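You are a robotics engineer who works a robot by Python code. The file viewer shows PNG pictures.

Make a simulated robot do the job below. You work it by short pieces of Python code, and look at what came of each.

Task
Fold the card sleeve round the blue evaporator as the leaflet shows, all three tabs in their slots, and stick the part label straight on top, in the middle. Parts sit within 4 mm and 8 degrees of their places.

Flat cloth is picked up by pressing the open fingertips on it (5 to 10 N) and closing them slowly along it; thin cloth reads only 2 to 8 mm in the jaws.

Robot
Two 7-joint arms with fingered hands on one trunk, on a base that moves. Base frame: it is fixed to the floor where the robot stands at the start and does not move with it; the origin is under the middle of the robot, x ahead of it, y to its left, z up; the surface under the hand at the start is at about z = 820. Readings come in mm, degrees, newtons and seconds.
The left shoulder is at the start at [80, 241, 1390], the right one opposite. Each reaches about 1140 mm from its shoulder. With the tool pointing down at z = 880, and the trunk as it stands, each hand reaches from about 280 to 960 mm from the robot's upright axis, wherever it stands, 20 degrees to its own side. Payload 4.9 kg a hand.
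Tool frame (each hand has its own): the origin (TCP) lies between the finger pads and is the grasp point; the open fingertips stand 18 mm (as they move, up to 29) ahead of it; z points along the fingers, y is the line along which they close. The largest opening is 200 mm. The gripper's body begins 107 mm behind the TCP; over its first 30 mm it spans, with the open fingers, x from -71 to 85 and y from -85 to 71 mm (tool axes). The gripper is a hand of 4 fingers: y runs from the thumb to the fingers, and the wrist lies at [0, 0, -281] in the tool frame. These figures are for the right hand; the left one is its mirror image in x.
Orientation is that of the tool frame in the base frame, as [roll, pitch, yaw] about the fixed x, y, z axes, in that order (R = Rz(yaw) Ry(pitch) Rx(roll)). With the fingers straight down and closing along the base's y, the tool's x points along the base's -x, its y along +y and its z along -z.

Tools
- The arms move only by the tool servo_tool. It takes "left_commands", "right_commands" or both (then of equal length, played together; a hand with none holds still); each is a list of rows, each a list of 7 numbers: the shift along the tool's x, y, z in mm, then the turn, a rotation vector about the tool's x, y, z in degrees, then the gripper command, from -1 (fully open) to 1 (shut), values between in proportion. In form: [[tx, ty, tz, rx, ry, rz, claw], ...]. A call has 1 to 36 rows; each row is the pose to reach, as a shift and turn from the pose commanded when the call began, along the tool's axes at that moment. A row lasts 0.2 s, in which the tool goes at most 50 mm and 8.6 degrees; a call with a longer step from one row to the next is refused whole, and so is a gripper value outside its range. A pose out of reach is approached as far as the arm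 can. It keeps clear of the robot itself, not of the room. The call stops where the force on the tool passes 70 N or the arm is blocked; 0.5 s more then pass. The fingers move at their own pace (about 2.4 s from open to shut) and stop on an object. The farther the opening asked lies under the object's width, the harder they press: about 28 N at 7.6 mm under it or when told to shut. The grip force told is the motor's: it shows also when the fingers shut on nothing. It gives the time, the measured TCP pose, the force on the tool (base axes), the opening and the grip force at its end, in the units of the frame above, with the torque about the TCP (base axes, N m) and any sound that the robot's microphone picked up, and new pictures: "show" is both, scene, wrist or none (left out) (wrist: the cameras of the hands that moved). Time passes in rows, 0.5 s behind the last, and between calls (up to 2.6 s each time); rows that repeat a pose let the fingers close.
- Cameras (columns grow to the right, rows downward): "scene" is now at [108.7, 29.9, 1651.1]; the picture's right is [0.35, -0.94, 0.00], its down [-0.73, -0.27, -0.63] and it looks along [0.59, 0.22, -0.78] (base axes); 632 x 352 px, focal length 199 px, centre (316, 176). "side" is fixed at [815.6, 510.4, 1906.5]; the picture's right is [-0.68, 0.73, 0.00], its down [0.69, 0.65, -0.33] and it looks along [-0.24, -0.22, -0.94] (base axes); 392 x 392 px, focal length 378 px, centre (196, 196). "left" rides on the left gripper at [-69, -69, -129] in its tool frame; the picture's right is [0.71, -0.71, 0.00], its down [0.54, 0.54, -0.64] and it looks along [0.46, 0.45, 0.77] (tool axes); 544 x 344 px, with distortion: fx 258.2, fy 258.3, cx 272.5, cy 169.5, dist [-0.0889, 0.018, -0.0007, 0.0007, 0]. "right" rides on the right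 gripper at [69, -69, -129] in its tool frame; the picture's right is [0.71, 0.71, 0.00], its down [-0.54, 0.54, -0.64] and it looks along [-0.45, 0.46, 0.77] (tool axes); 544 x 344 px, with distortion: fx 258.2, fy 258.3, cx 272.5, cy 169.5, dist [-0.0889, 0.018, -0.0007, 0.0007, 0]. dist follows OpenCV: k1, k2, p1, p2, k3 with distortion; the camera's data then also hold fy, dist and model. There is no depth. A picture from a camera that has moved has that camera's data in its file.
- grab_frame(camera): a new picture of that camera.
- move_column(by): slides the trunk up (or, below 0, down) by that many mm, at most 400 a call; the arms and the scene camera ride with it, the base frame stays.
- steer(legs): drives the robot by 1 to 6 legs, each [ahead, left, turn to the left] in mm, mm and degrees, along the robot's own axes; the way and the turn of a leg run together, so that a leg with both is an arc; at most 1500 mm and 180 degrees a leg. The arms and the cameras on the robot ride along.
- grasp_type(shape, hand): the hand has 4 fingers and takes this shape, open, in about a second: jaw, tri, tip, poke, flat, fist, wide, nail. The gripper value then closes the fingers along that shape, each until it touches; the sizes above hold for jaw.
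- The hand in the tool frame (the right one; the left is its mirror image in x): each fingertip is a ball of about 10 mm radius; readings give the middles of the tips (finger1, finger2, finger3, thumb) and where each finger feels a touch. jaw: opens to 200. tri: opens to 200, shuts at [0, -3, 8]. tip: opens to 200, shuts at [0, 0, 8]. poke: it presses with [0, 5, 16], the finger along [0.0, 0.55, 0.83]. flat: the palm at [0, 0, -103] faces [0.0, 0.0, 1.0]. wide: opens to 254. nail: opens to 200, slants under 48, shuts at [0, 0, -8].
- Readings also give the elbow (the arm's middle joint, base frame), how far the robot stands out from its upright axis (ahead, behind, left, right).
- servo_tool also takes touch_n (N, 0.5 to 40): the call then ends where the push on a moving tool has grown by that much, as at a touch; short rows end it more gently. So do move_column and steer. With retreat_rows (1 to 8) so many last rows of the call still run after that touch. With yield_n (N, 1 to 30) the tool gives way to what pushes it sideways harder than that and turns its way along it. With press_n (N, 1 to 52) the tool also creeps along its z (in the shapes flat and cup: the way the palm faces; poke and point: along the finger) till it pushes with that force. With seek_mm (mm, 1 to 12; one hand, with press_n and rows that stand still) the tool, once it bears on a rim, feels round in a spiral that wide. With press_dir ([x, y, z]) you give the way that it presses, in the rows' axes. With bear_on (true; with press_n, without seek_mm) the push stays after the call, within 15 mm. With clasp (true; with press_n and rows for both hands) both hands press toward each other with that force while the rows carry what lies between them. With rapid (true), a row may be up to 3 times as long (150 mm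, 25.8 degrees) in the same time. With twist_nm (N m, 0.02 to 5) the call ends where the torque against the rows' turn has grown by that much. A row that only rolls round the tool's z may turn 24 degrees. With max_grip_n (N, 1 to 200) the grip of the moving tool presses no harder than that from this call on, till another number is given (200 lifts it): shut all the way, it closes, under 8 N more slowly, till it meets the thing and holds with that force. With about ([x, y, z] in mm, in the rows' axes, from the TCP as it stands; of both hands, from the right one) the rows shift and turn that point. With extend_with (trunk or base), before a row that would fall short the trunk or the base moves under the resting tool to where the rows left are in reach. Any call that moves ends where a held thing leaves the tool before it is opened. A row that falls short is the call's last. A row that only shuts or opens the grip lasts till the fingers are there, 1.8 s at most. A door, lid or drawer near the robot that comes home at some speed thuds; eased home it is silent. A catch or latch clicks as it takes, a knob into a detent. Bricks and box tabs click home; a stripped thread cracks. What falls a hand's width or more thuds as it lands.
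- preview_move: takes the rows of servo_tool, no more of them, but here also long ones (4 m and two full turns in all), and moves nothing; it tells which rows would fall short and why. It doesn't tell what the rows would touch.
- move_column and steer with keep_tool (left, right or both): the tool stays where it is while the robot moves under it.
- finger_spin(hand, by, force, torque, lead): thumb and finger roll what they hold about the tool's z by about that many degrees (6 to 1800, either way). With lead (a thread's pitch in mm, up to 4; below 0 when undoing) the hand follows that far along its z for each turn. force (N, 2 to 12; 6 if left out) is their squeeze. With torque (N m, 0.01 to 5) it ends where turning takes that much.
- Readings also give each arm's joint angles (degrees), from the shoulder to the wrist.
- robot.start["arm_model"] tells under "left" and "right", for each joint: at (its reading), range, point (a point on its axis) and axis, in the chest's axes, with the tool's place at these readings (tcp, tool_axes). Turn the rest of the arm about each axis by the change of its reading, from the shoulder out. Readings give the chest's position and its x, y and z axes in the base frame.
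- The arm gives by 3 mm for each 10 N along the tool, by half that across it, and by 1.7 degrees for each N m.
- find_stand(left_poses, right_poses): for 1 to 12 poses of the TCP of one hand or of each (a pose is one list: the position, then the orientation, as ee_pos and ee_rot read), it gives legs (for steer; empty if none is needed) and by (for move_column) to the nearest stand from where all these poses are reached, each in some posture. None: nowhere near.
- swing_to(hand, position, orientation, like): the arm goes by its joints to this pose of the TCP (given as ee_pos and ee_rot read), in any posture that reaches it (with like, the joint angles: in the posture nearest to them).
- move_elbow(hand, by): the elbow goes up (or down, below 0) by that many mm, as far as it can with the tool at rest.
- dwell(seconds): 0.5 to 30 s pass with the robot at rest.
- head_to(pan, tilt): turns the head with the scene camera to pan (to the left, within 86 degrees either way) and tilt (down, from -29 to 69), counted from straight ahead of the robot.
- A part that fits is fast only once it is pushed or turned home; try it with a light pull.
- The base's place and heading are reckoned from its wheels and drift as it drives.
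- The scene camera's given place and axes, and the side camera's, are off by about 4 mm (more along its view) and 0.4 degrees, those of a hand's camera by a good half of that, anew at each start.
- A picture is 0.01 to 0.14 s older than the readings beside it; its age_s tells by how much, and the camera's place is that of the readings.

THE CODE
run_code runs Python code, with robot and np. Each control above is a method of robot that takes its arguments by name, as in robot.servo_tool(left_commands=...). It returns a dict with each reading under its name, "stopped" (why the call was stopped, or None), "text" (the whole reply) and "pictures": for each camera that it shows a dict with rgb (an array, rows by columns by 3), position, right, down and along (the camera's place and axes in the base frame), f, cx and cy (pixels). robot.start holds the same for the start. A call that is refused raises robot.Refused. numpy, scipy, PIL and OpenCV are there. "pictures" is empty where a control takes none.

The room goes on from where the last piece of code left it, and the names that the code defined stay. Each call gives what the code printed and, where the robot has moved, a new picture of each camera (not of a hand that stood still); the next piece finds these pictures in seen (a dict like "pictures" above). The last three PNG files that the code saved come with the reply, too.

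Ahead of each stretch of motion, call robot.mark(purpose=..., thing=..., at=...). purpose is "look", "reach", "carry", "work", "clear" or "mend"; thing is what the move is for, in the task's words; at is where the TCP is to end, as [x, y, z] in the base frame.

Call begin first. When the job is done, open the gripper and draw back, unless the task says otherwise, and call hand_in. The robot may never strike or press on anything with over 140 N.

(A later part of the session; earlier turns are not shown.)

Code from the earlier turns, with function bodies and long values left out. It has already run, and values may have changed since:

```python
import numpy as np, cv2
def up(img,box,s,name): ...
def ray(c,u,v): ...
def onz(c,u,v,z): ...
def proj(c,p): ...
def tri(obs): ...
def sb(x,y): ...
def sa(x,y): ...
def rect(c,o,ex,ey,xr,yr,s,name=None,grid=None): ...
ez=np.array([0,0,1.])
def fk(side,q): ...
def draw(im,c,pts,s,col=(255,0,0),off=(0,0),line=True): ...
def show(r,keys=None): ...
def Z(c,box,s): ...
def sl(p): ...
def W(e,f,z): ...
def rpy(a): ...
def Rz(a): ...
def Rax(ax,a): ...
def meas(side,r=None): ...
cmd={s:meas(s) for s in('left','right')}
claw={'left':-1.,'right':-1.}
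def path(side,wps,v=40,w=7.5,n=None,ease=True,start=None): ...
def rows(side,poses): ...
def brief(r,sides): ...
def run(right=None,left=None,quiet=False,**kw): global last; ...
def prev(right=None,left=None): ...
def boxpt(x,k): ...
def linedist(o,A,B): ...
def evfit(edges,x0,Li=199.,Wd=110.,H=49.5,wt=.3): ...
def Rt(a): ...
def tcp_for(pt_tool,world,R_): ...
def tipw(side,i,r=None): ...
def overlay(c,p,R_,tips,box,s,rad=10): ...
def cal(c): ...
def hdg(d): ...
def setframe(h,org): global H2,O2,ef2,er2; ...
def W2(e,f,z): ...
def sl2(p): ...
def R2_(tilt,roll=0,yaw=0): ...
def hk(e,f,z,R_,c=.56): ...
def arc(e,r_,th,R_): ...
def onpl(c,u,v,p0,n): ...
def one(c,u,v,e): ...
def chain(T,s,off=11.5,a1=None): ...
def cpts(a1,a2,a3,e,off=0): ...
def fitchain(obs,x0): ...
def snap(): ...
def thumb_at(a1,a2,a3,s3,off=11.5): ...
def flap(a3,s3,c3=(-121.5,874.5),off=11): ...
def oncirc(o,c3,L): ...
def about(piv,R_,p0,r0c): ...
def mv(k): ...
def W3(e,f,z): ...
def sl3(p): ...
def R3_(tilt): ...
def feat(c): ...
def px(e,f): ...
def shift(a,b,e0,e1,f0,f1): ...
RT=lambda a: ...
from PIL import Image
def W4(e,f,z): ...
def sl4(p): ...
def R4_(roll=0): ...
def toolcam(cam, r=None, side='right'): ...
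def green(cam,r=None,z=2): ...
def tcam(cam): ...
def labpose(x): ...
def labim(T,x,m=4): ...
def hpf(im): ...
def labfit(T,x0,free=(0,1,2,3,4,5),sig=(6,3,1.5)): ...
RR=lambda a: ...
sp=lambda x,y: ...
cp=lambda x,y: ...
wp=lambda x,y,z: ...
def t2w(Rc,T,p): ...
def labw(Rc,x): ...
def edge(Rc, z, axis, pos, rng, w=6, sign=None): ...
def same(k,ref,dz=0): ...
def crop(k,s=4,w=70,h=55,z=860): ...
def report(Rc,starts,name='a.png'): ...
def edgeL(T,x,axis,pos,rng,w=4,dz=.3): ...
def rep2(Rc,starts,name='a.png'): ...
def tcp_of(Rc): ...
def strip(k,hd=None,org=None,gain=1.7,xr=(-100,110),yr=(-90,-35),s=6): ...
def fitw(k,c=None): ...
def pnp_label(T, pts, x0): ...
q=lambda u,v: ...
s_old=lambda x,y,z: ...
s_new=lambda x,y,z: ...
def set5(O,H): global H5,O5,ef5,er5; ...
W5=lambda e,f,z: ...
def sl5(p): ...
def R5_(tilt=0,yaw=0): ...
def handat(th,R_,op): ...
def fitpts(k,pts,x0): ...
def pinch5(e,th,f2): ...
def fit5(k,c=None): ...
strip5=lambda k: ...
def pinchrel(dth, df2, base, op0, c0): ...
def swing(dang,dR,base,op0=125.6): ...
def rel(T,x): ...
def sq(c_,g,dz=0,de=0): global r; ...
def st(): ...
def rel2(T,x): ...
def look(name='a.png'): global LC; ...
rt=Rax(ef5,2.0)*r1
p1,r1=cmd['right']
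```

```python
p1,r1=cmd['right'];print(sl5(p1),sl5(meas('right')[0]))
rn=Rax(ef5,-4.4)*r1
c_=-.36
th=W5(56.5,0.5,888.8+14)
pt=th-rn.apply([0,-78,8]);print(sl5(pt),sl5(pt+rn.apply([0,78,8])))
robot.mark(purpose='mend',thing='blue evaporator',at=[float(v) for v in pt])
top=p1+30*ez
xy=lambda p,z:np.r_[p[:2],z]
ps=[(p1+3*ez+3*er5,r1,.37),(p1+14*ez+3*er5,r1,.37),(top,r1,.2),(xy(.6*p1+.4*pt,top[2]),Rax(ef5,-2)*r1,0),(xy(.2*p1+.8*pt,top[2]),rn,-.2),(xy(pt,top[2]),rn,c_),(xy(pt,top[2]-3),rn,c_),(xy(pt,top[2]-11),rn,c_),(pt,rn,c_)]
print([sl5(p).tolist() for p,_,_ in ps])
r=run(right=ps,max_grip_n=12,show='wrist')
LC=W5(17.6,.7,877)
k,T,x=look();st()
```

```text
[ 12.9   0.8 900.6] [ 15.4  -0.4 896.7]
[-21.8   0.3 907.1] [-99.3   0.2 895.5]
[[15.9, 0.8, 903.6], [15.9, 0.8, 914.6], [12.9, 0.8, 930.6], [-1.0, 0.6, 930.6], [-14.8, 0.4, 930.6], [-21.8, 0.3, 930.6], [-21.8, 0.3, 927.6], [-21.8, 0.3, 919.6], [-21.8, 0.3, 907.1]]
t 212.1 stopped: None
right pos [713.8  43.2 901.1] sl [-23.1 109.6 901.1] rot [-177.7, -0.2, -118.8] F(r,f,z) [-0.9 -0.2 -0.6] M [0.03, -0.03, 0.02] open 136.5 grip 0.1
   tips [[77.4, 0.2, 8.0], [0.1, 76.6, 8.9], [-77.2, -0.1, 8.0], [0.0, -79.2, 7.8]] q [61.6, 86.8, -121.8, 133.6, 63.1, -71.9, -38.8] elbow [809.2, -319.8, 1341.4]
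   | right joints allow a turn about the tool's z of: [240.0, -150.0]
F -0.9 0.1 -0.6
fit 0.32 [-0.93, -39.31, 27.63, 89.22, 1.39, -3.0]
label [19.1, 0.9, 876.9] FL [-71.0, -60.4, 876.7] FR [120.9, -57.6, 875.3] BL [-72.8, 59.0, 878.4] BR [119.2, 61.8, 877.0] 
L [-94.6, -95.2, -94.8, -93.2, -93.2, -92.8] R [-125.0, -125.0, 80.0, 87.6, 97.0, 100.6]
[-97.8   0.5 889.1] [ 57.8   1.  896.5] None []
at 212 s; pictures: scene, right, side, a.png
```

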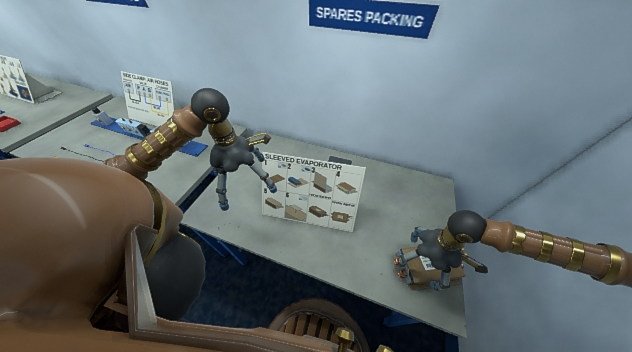

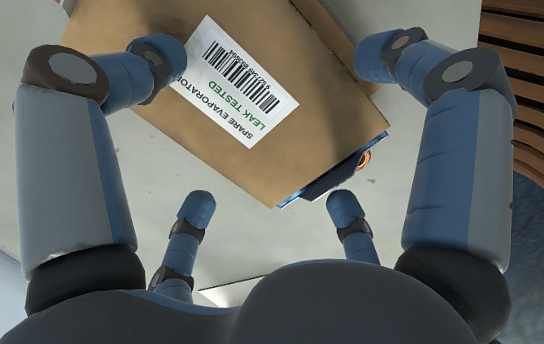

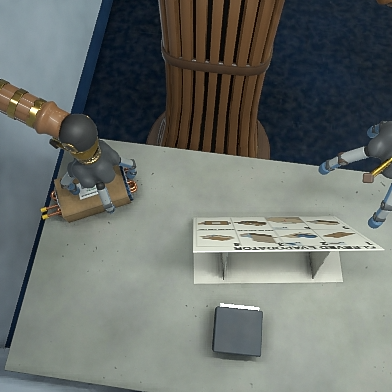

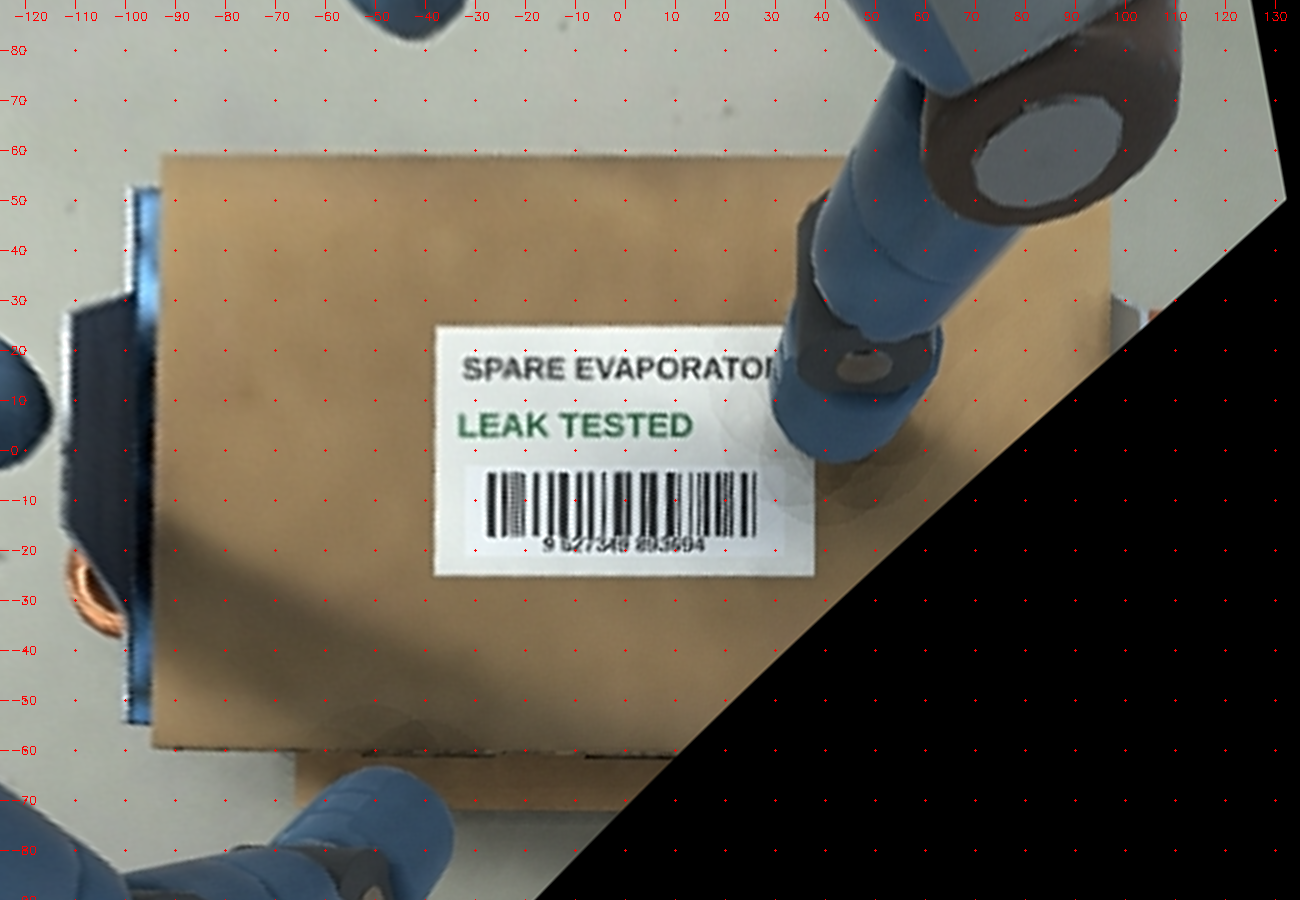

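```python
def gapL(T,x):
    o,ex,ey=labpose(x)
    im=rect(T,o,ex,ey,(-120,-80),(-65,65),8,None,grid=5);return im
g0=gapL(T,x)
p1,r1=cmd['right']
pd=p1-8.6*ez
robot.mark(purpose='mend',thing='blue evaporator',at=[float(v) for v in pd+1.5*er5])
r=run(right=[(p1-5*ez,r1,-.36),(p1-7.5*ez,r1,-.36),(pd,r1,-.36),(pd,r1,-.33),(pd+.5*er5,r1,-.29),(pd+1.3*er5,r1,-.255),(pd+1.3*er5,r1,-.255)],max_grip_n=5,show='wrist')
k,T,x=look();st()
Image.fromarray(np.hstack([g0,gapL(T,x)])).save('b.png')
```

```text
t 214.3 stopped: None
right pos [712.3  42.5 893.4] sl [-23.6 108.  893.4] rot [-177.7, -0.1, -118.8] F(r,f,z) [-0.8 -0.4 -0.5] M [0.04, 0.03, -0.01] open 126.3 grip 0.1
   tips [[72.1, 0.1, 8.5], [-0.3, 73.4, 7.8], [-72.9, 0.2, 7.9], [0.0, -73.5, 8.8]] q [61.6, 86.1, -122.6, 133.1, 62.1, -71.5, -38.9] elbow [806.0, -319.6, 1333.7]
   | right_touch: [-, [0.4, 64.7, 8.1], -, -]
   | right joints allow a turn about the tool's z of: [240.0, -150.0]
F -0.9 -0.2 -0.5
fit 0.31 [0.16, -39.18, 19.12, 89.26, 1.33, -2.82]
label [18.6, 0.2, 876.6] FL [-71.5, -61.2, 876.4] FR [120.5, -58.3, 875.2] BL [-73.3, 58.2, 878.0] BR [118.7, 61.0, 876.8] 
L [-94.6, -95.2, -94.8, -93.2, -93.2, -92.8] R [-125.0, -125.0, 80.0, 90.4, 96.8, 99.4]
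[-95.7  -0.4 882.7] [ 51.2  -0.4 887.6] [None, [0.4, 64.7, 8.1], None, None] []
at 214 s; pictures: scene, right, side, a.png, b.png
```

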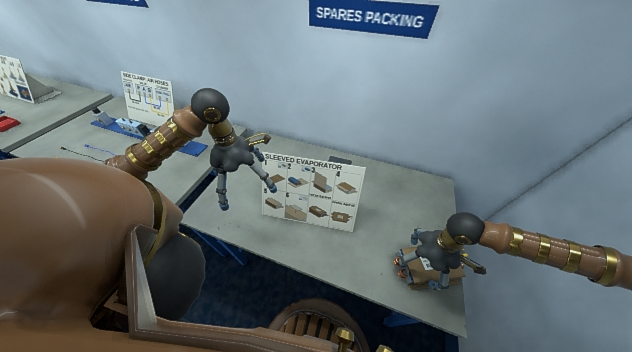

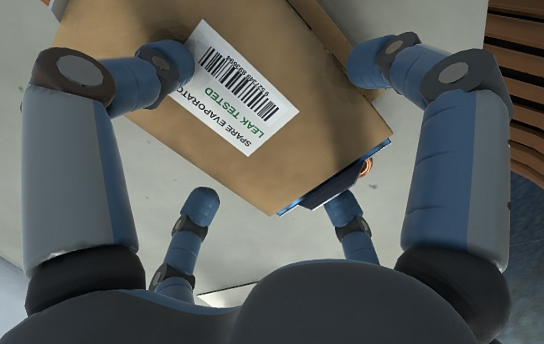

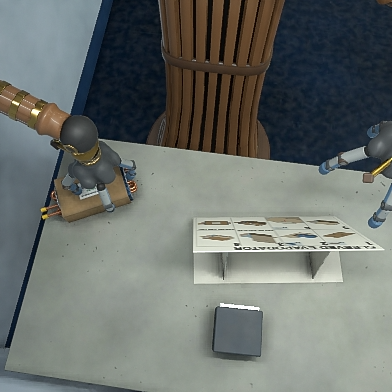

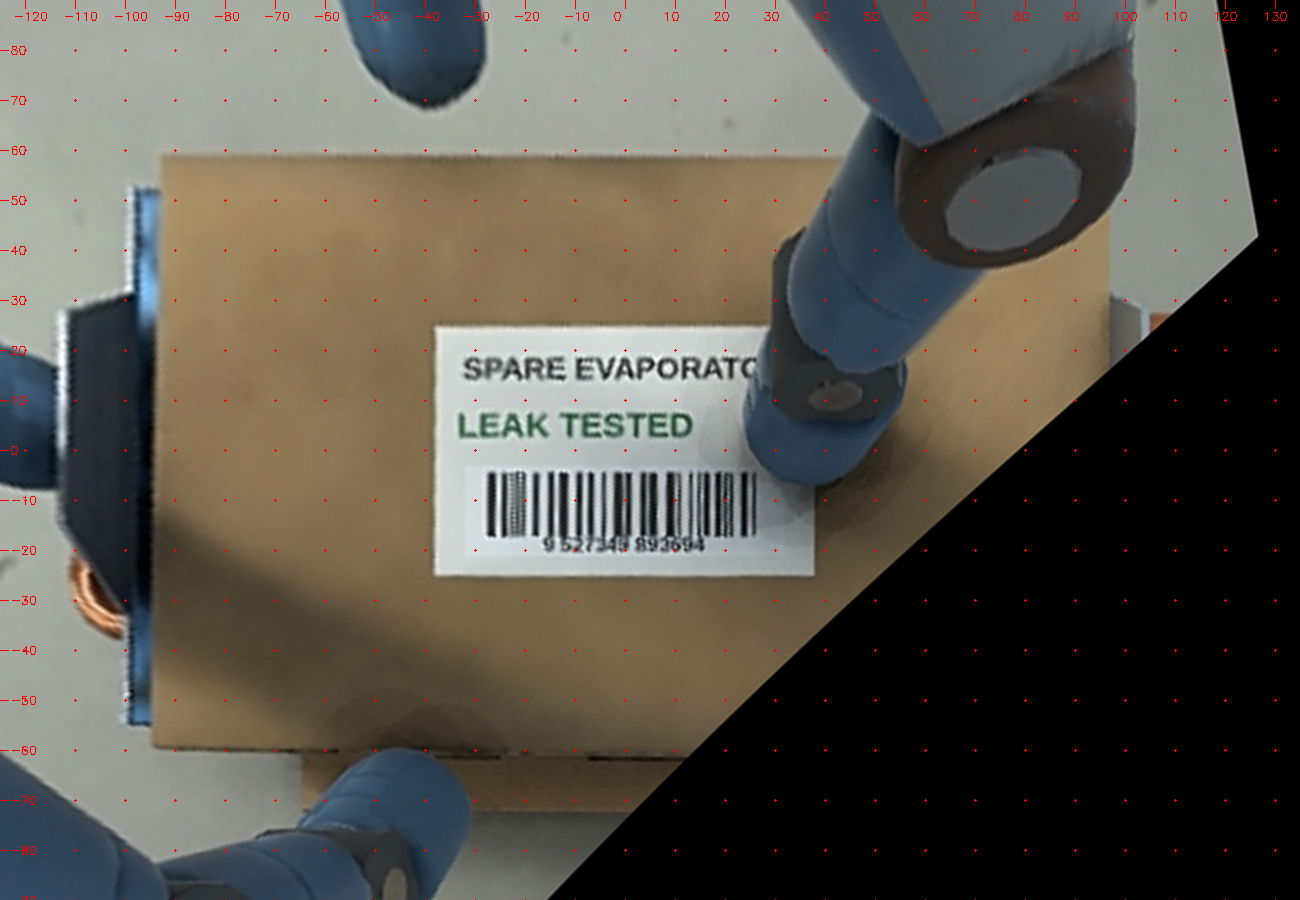

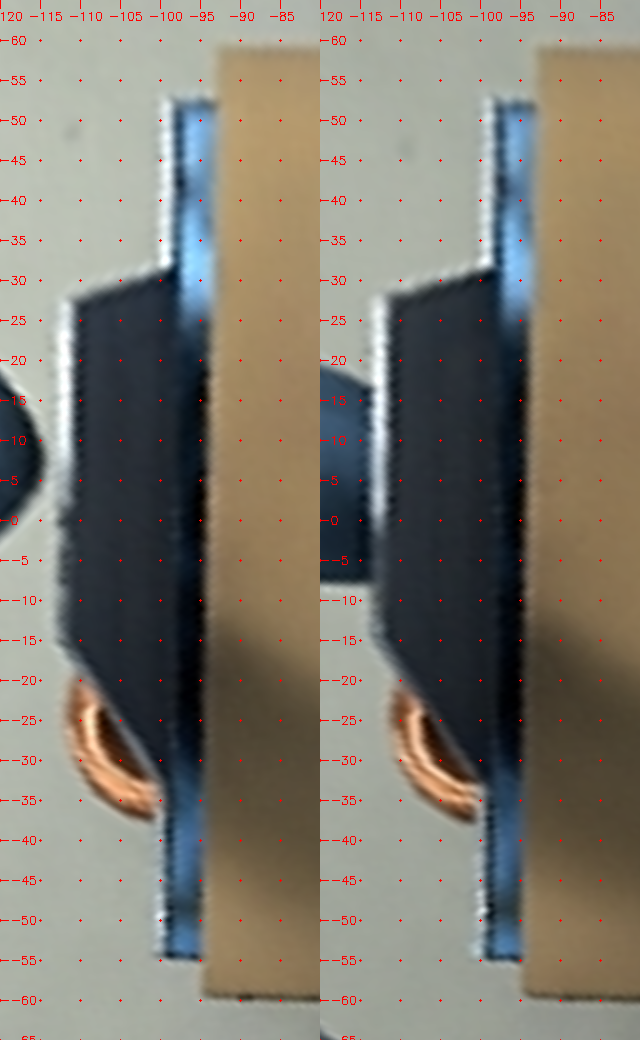

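```python
p1,r1=cmd['right']
r=run(right=[(p1+d*er5,r1,-.255) for d in (1.5,3,4.2,5)],show='wrist')
k,T,x=look();st()
Image.fromarray(np.hstack([g0,gapL(T,x)])).save('b.png')
```

```text
t 215.2 stopped: None
right pos [717.5  39.8 893.4] sl [-18.  109.9 893.4] rot [-177.7, -0.2, -118.8] F(r,f,z) [-1.4 -0.7  0.4] M [0.01, 0.02, 0.01] open 125.9 grip 0.1
   tips [[72.1, 0.1, 8.5], [-0.3, 73.5, 8.1], [-72.9, 0.2, 7.9], [0.0, -73.5, 8.8]] q [62.1, 86.4, -122.7, 132.8, 62.3, -71.1, -39.8] elbow [804.9, -323.4, 1337.6]
   | right_touch: [-, [-0.9, 63.9, 7.8], -, -]
   | right joints allow a turn about the tool's z of: [240.0, -150.0]
F -1.6 -0.3 0.4
fit 0.32 [0.75, -37.77, 18.98, 89.26, 1.39, -2.79]
label [22.8, 0.6, 877.6] FL [-67.2, -60.9, 877.3] FR [124.7, -57.7, 876.0] BL [-69.2, 58.5, 879.1] BR [122.7, 61.7, 877.7] 
L [-94.6, -95.0, -94.6, -92.8, -93.0, -92.6] R [-125.0, -125.0, 80.6, 92.2, 96.6, 100.8]
[-89.9  -0.3 882.4] [ 57.   -0.2 887.6] [None, [-0.9, 63.9, 7.8], None, None] []
at 215 s; pictures: scene, right, side, a.png, b.png
```

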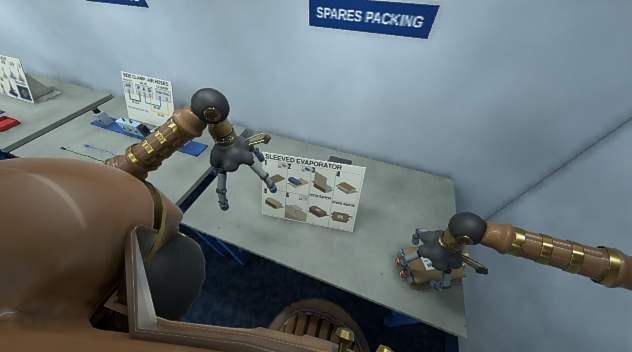

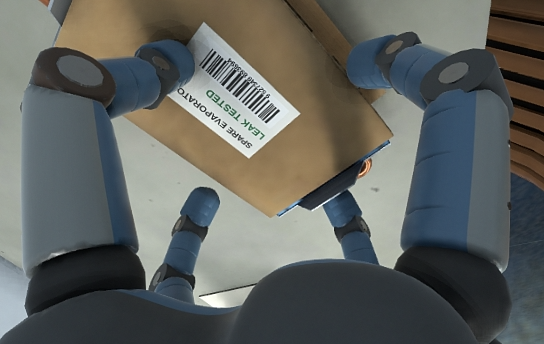

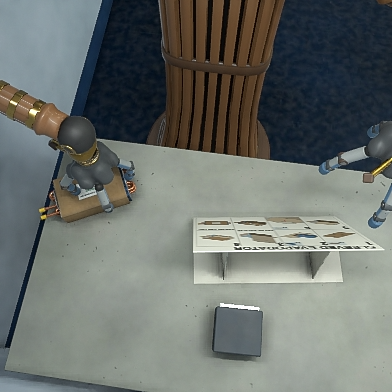

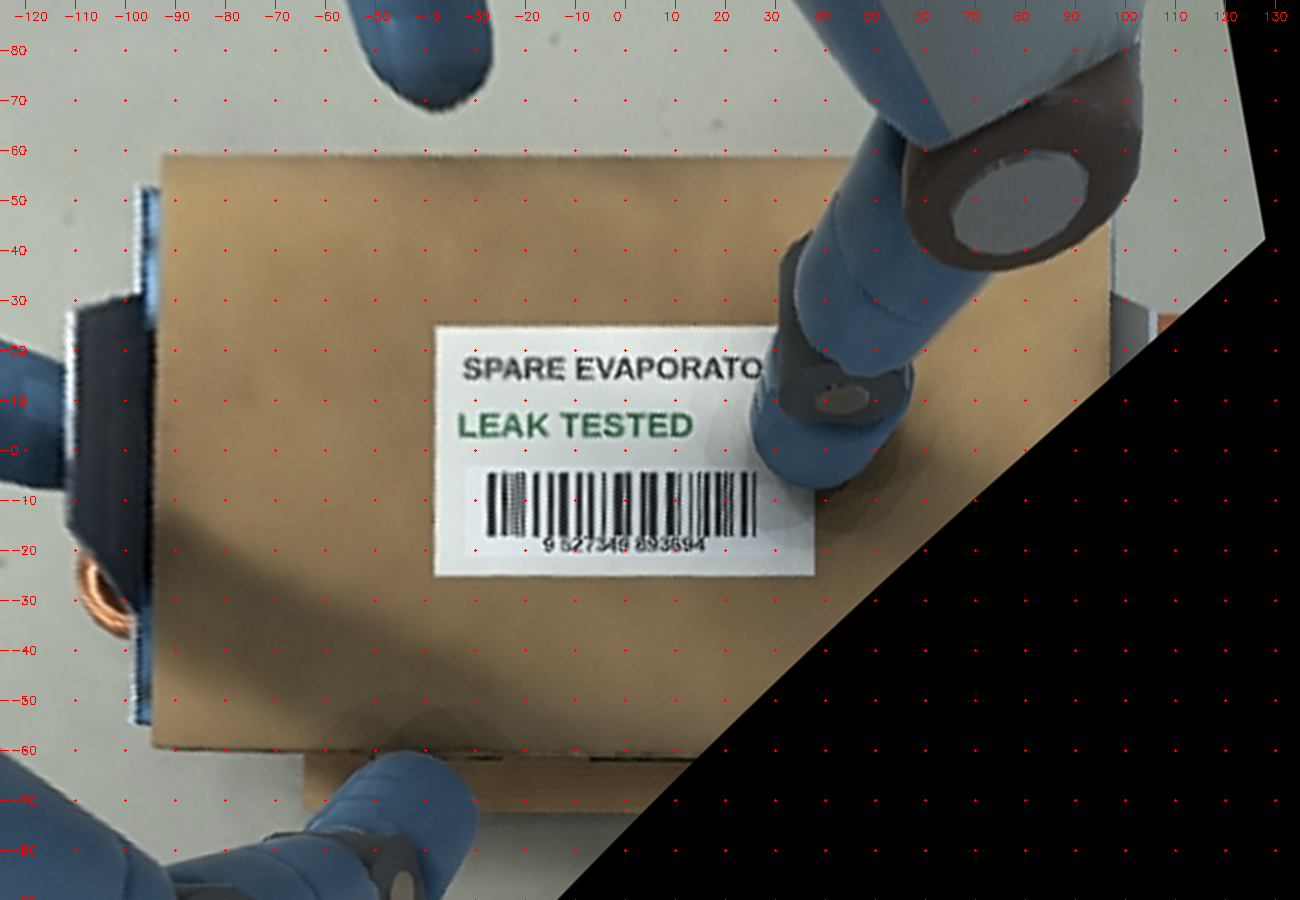

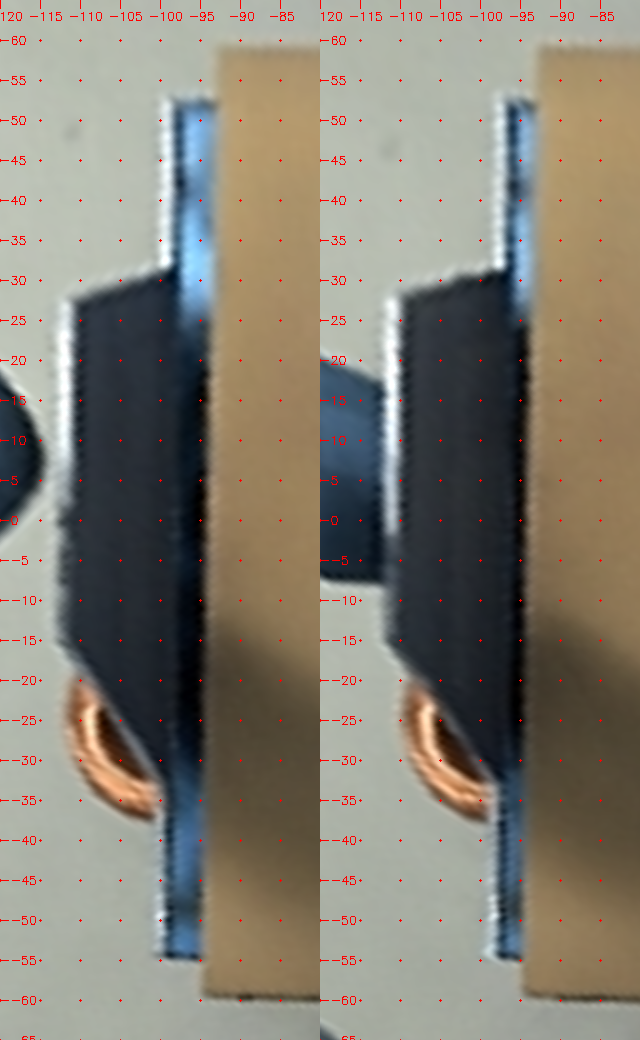

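```python
p1,r1=cmd['right']
rl=Rax(ef5,2.3)*r1
pe=W5(5,-95,1010)
robot.mark(purpose='clear',thing='card sleeve',at=[float(v) for v in pe])
ps=[(p1-2.5*er5+1*ez,r1,-.255),(p1-2.5*er5+10*ez,r1,-.255),(p1-2.5*er5+30*ez,r1,-.255)]
claw['right']=-.255
ps+=path('right',[(p1+62*ez-12*ef5,rl,-.5),(pe,rl,-1)],v=30,start=ps[-1][:2])
ps+=[ps[-1]]
print(len(ps))
r=run(right=ps,max_grip_n=20,show='both')
k=cal(r['pictures']['right'])
Image.fromarray(cv2.resize(k['rgb'],None,fx=2.5,fy=2.5,interpolation=cv2.INTER_CUBIC)).save('b.png')
LC=W5(22.8,.6,877)
k,T,x=look()
Image.fromarray(cv2.convertScaleAbs(rect(k,W5(25,-61,821),er5,ez,(-120,120),(-20,75),5,grid=10),alpha=1.6)).save('c.png')
```

```text
10
t 217.6 stopped: None
right pos [ 693.7  -49.6 1005.6] sl [  29.7   30.6 1005.6] rot [-180.0, 0.0, -118.7] F(r,f,z) [-0.6 -0.7 -0.3] M [0.01, 0.03, 0.02] open 192.4 grip 0.0
   tips [[110.2, 0.7, 8.6], [0.2, 109.5, 8.7], [-110.1, -0.5, 8.3], [-0.9, -106.8, 8.9]] q [79.0, 98.8, -113.9, 146.9, 74.2, -69.8, -47.9] elbow [740.4, -428.8, 1440.1]
   | right hand out of reach, approached as far as the arm can: row 9 (row 9: joint 4 at its end (1 is at the shoulder); short by 6.0 mm and 0.0 degrees)
   | right joints allow a turn about the tool's z of: [230.0, -130.0]
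F -0.7 -0.5 -0.3
fit 0.69 [90.47, -16.51, 127.48, 89.18, -0.23, -0.66]
label [22.9, 0.5, 877.5] FL [-67.0, -61.1, 877.2] FR [125.0, -57.7, 876.8] BL [-69.1, 58.3, 878.0] BR [122.9, 61.7, 877.7] 
L [-95.6, -95.4, -94.2, -94.0, -94.2, -93.2] R [103.4, 97.2, 97.6, 97.4, 97.2, 96.8]
at 218 s; pictures: scene, right, side, b.png, a.png, c.png
```

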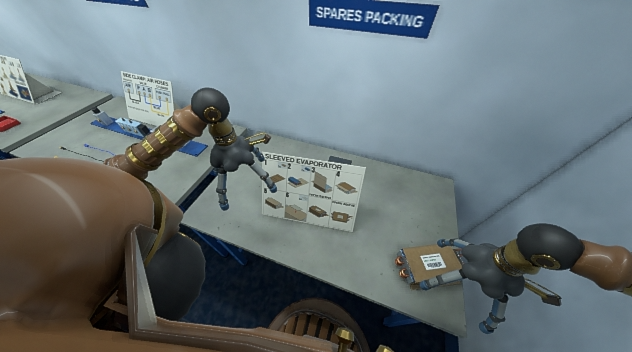

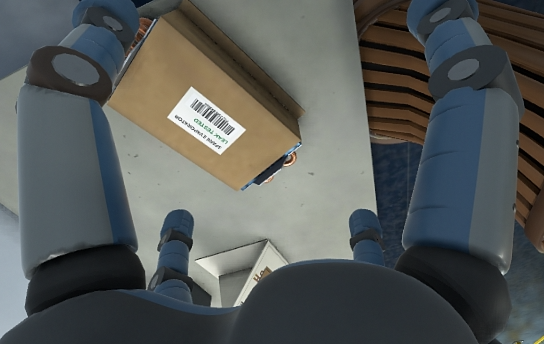

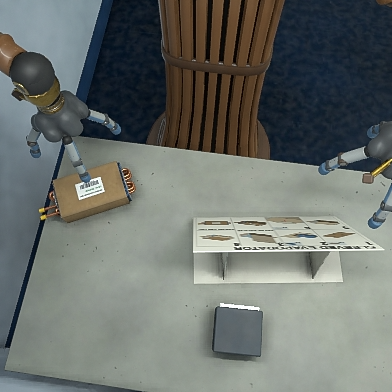

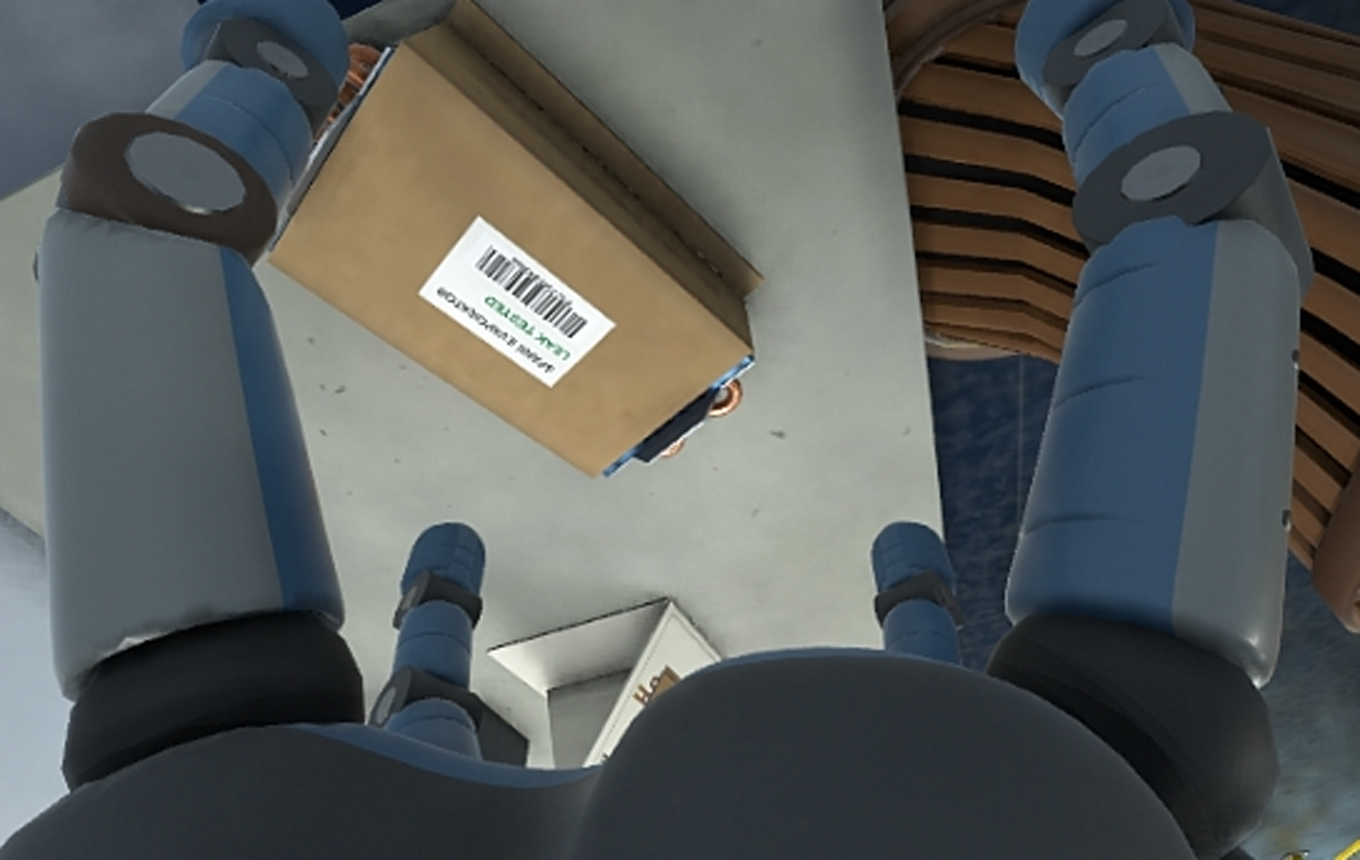

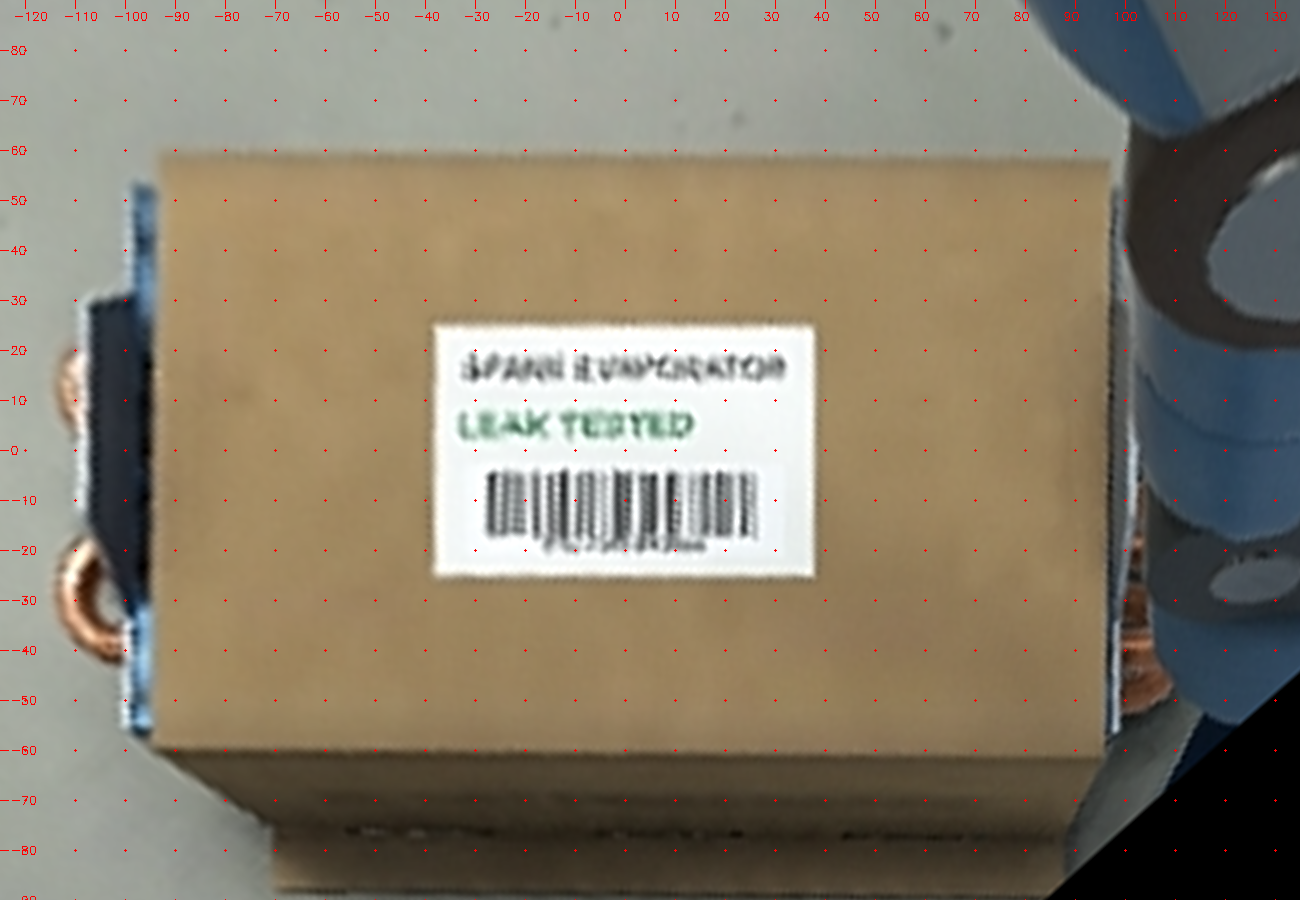

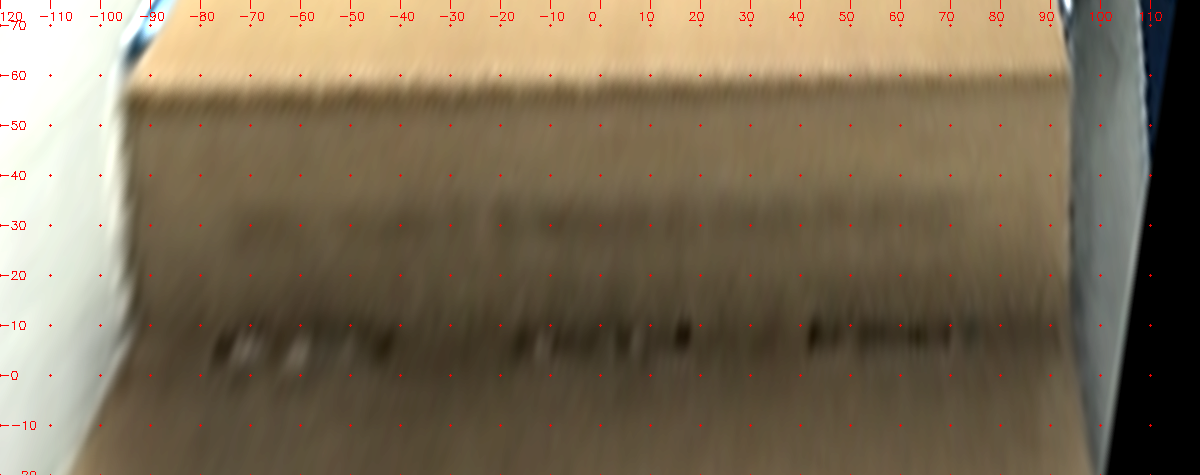

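```python
ims=[robot.grab_frame(camera='scene')['pictures']['scene']['rgb'].astype(np.float32) for _ in range(3)]
up(np.mean(ims,0).astype(np.uint8),(255,145,475,300),6,'a.png')
sd=robot.grab_frame(camera='side')['pictures']['side']['rgb']
up(sd,(20,130,392,380),3.5,'b.png')
lf=robot.grab_frame(camera='left')['pictures']['left']['rgb']
Image.fromarray(cv2.resize(lf,None,fx=2.5,fy=2.5,interpolation=cv2.INTER_CUBIC)).save('c.png')
```

```text
at 218 s; pictures: a.png, b.png, c.png
```

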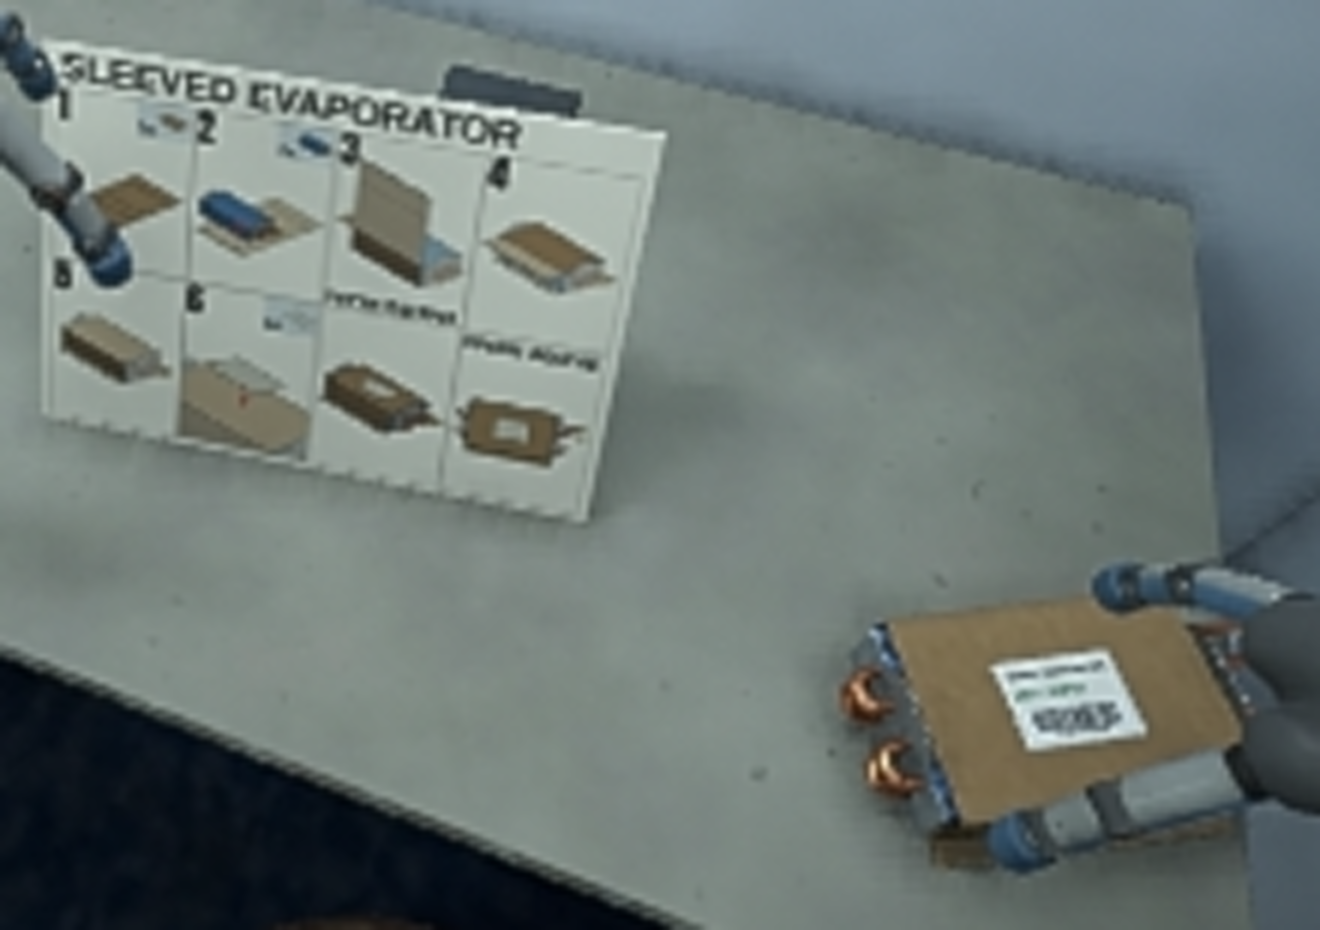

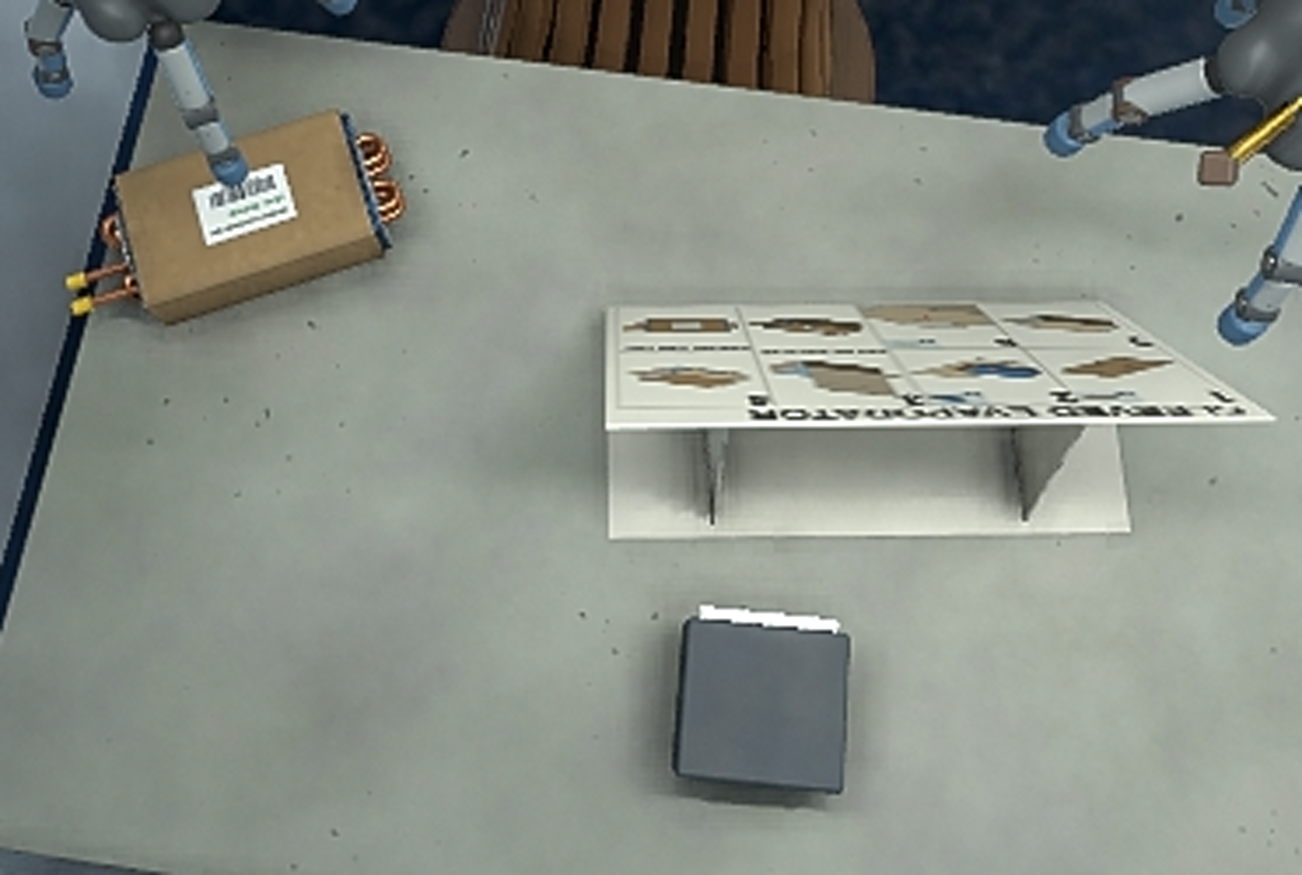

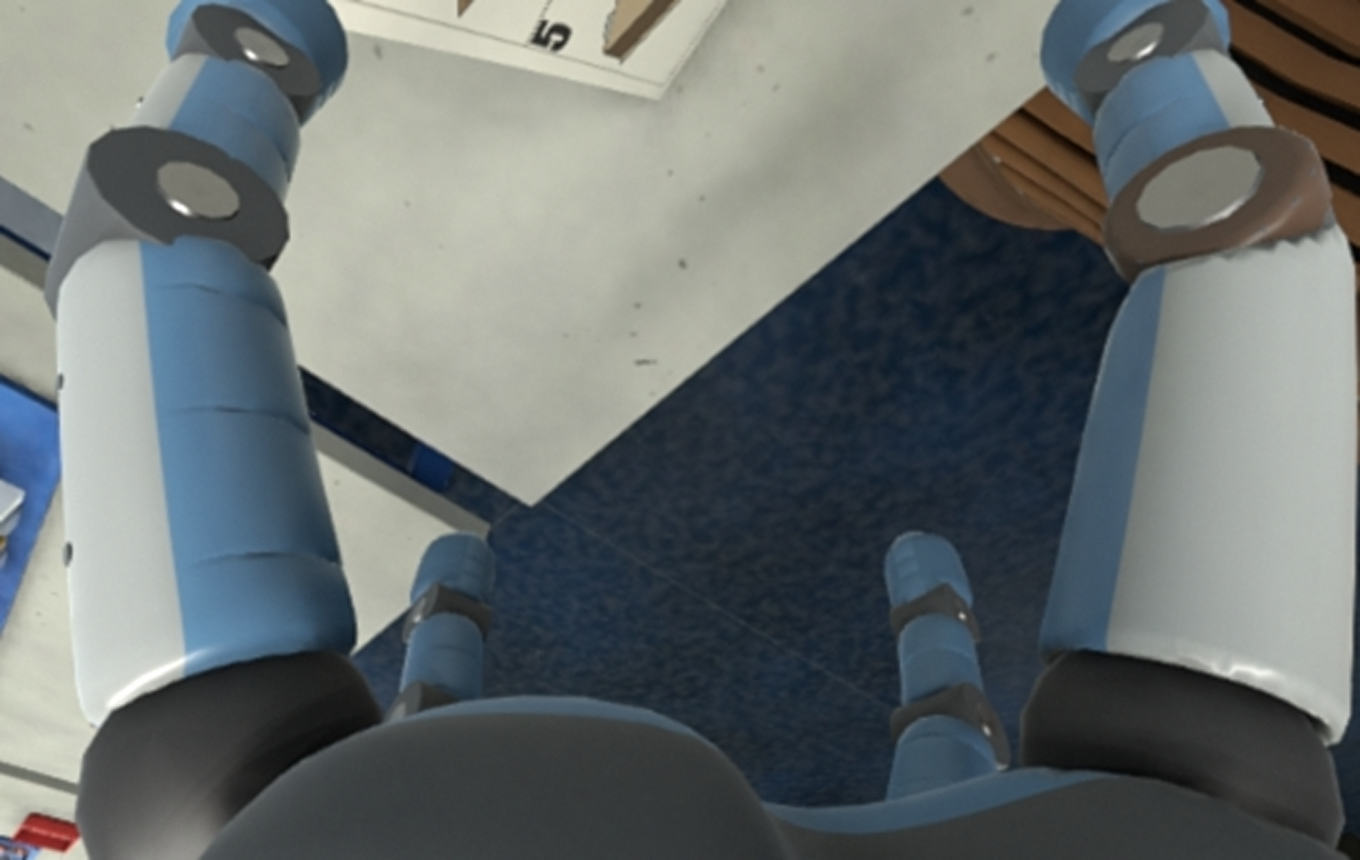

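Request:
hand_in()

```text
Handed in.
```

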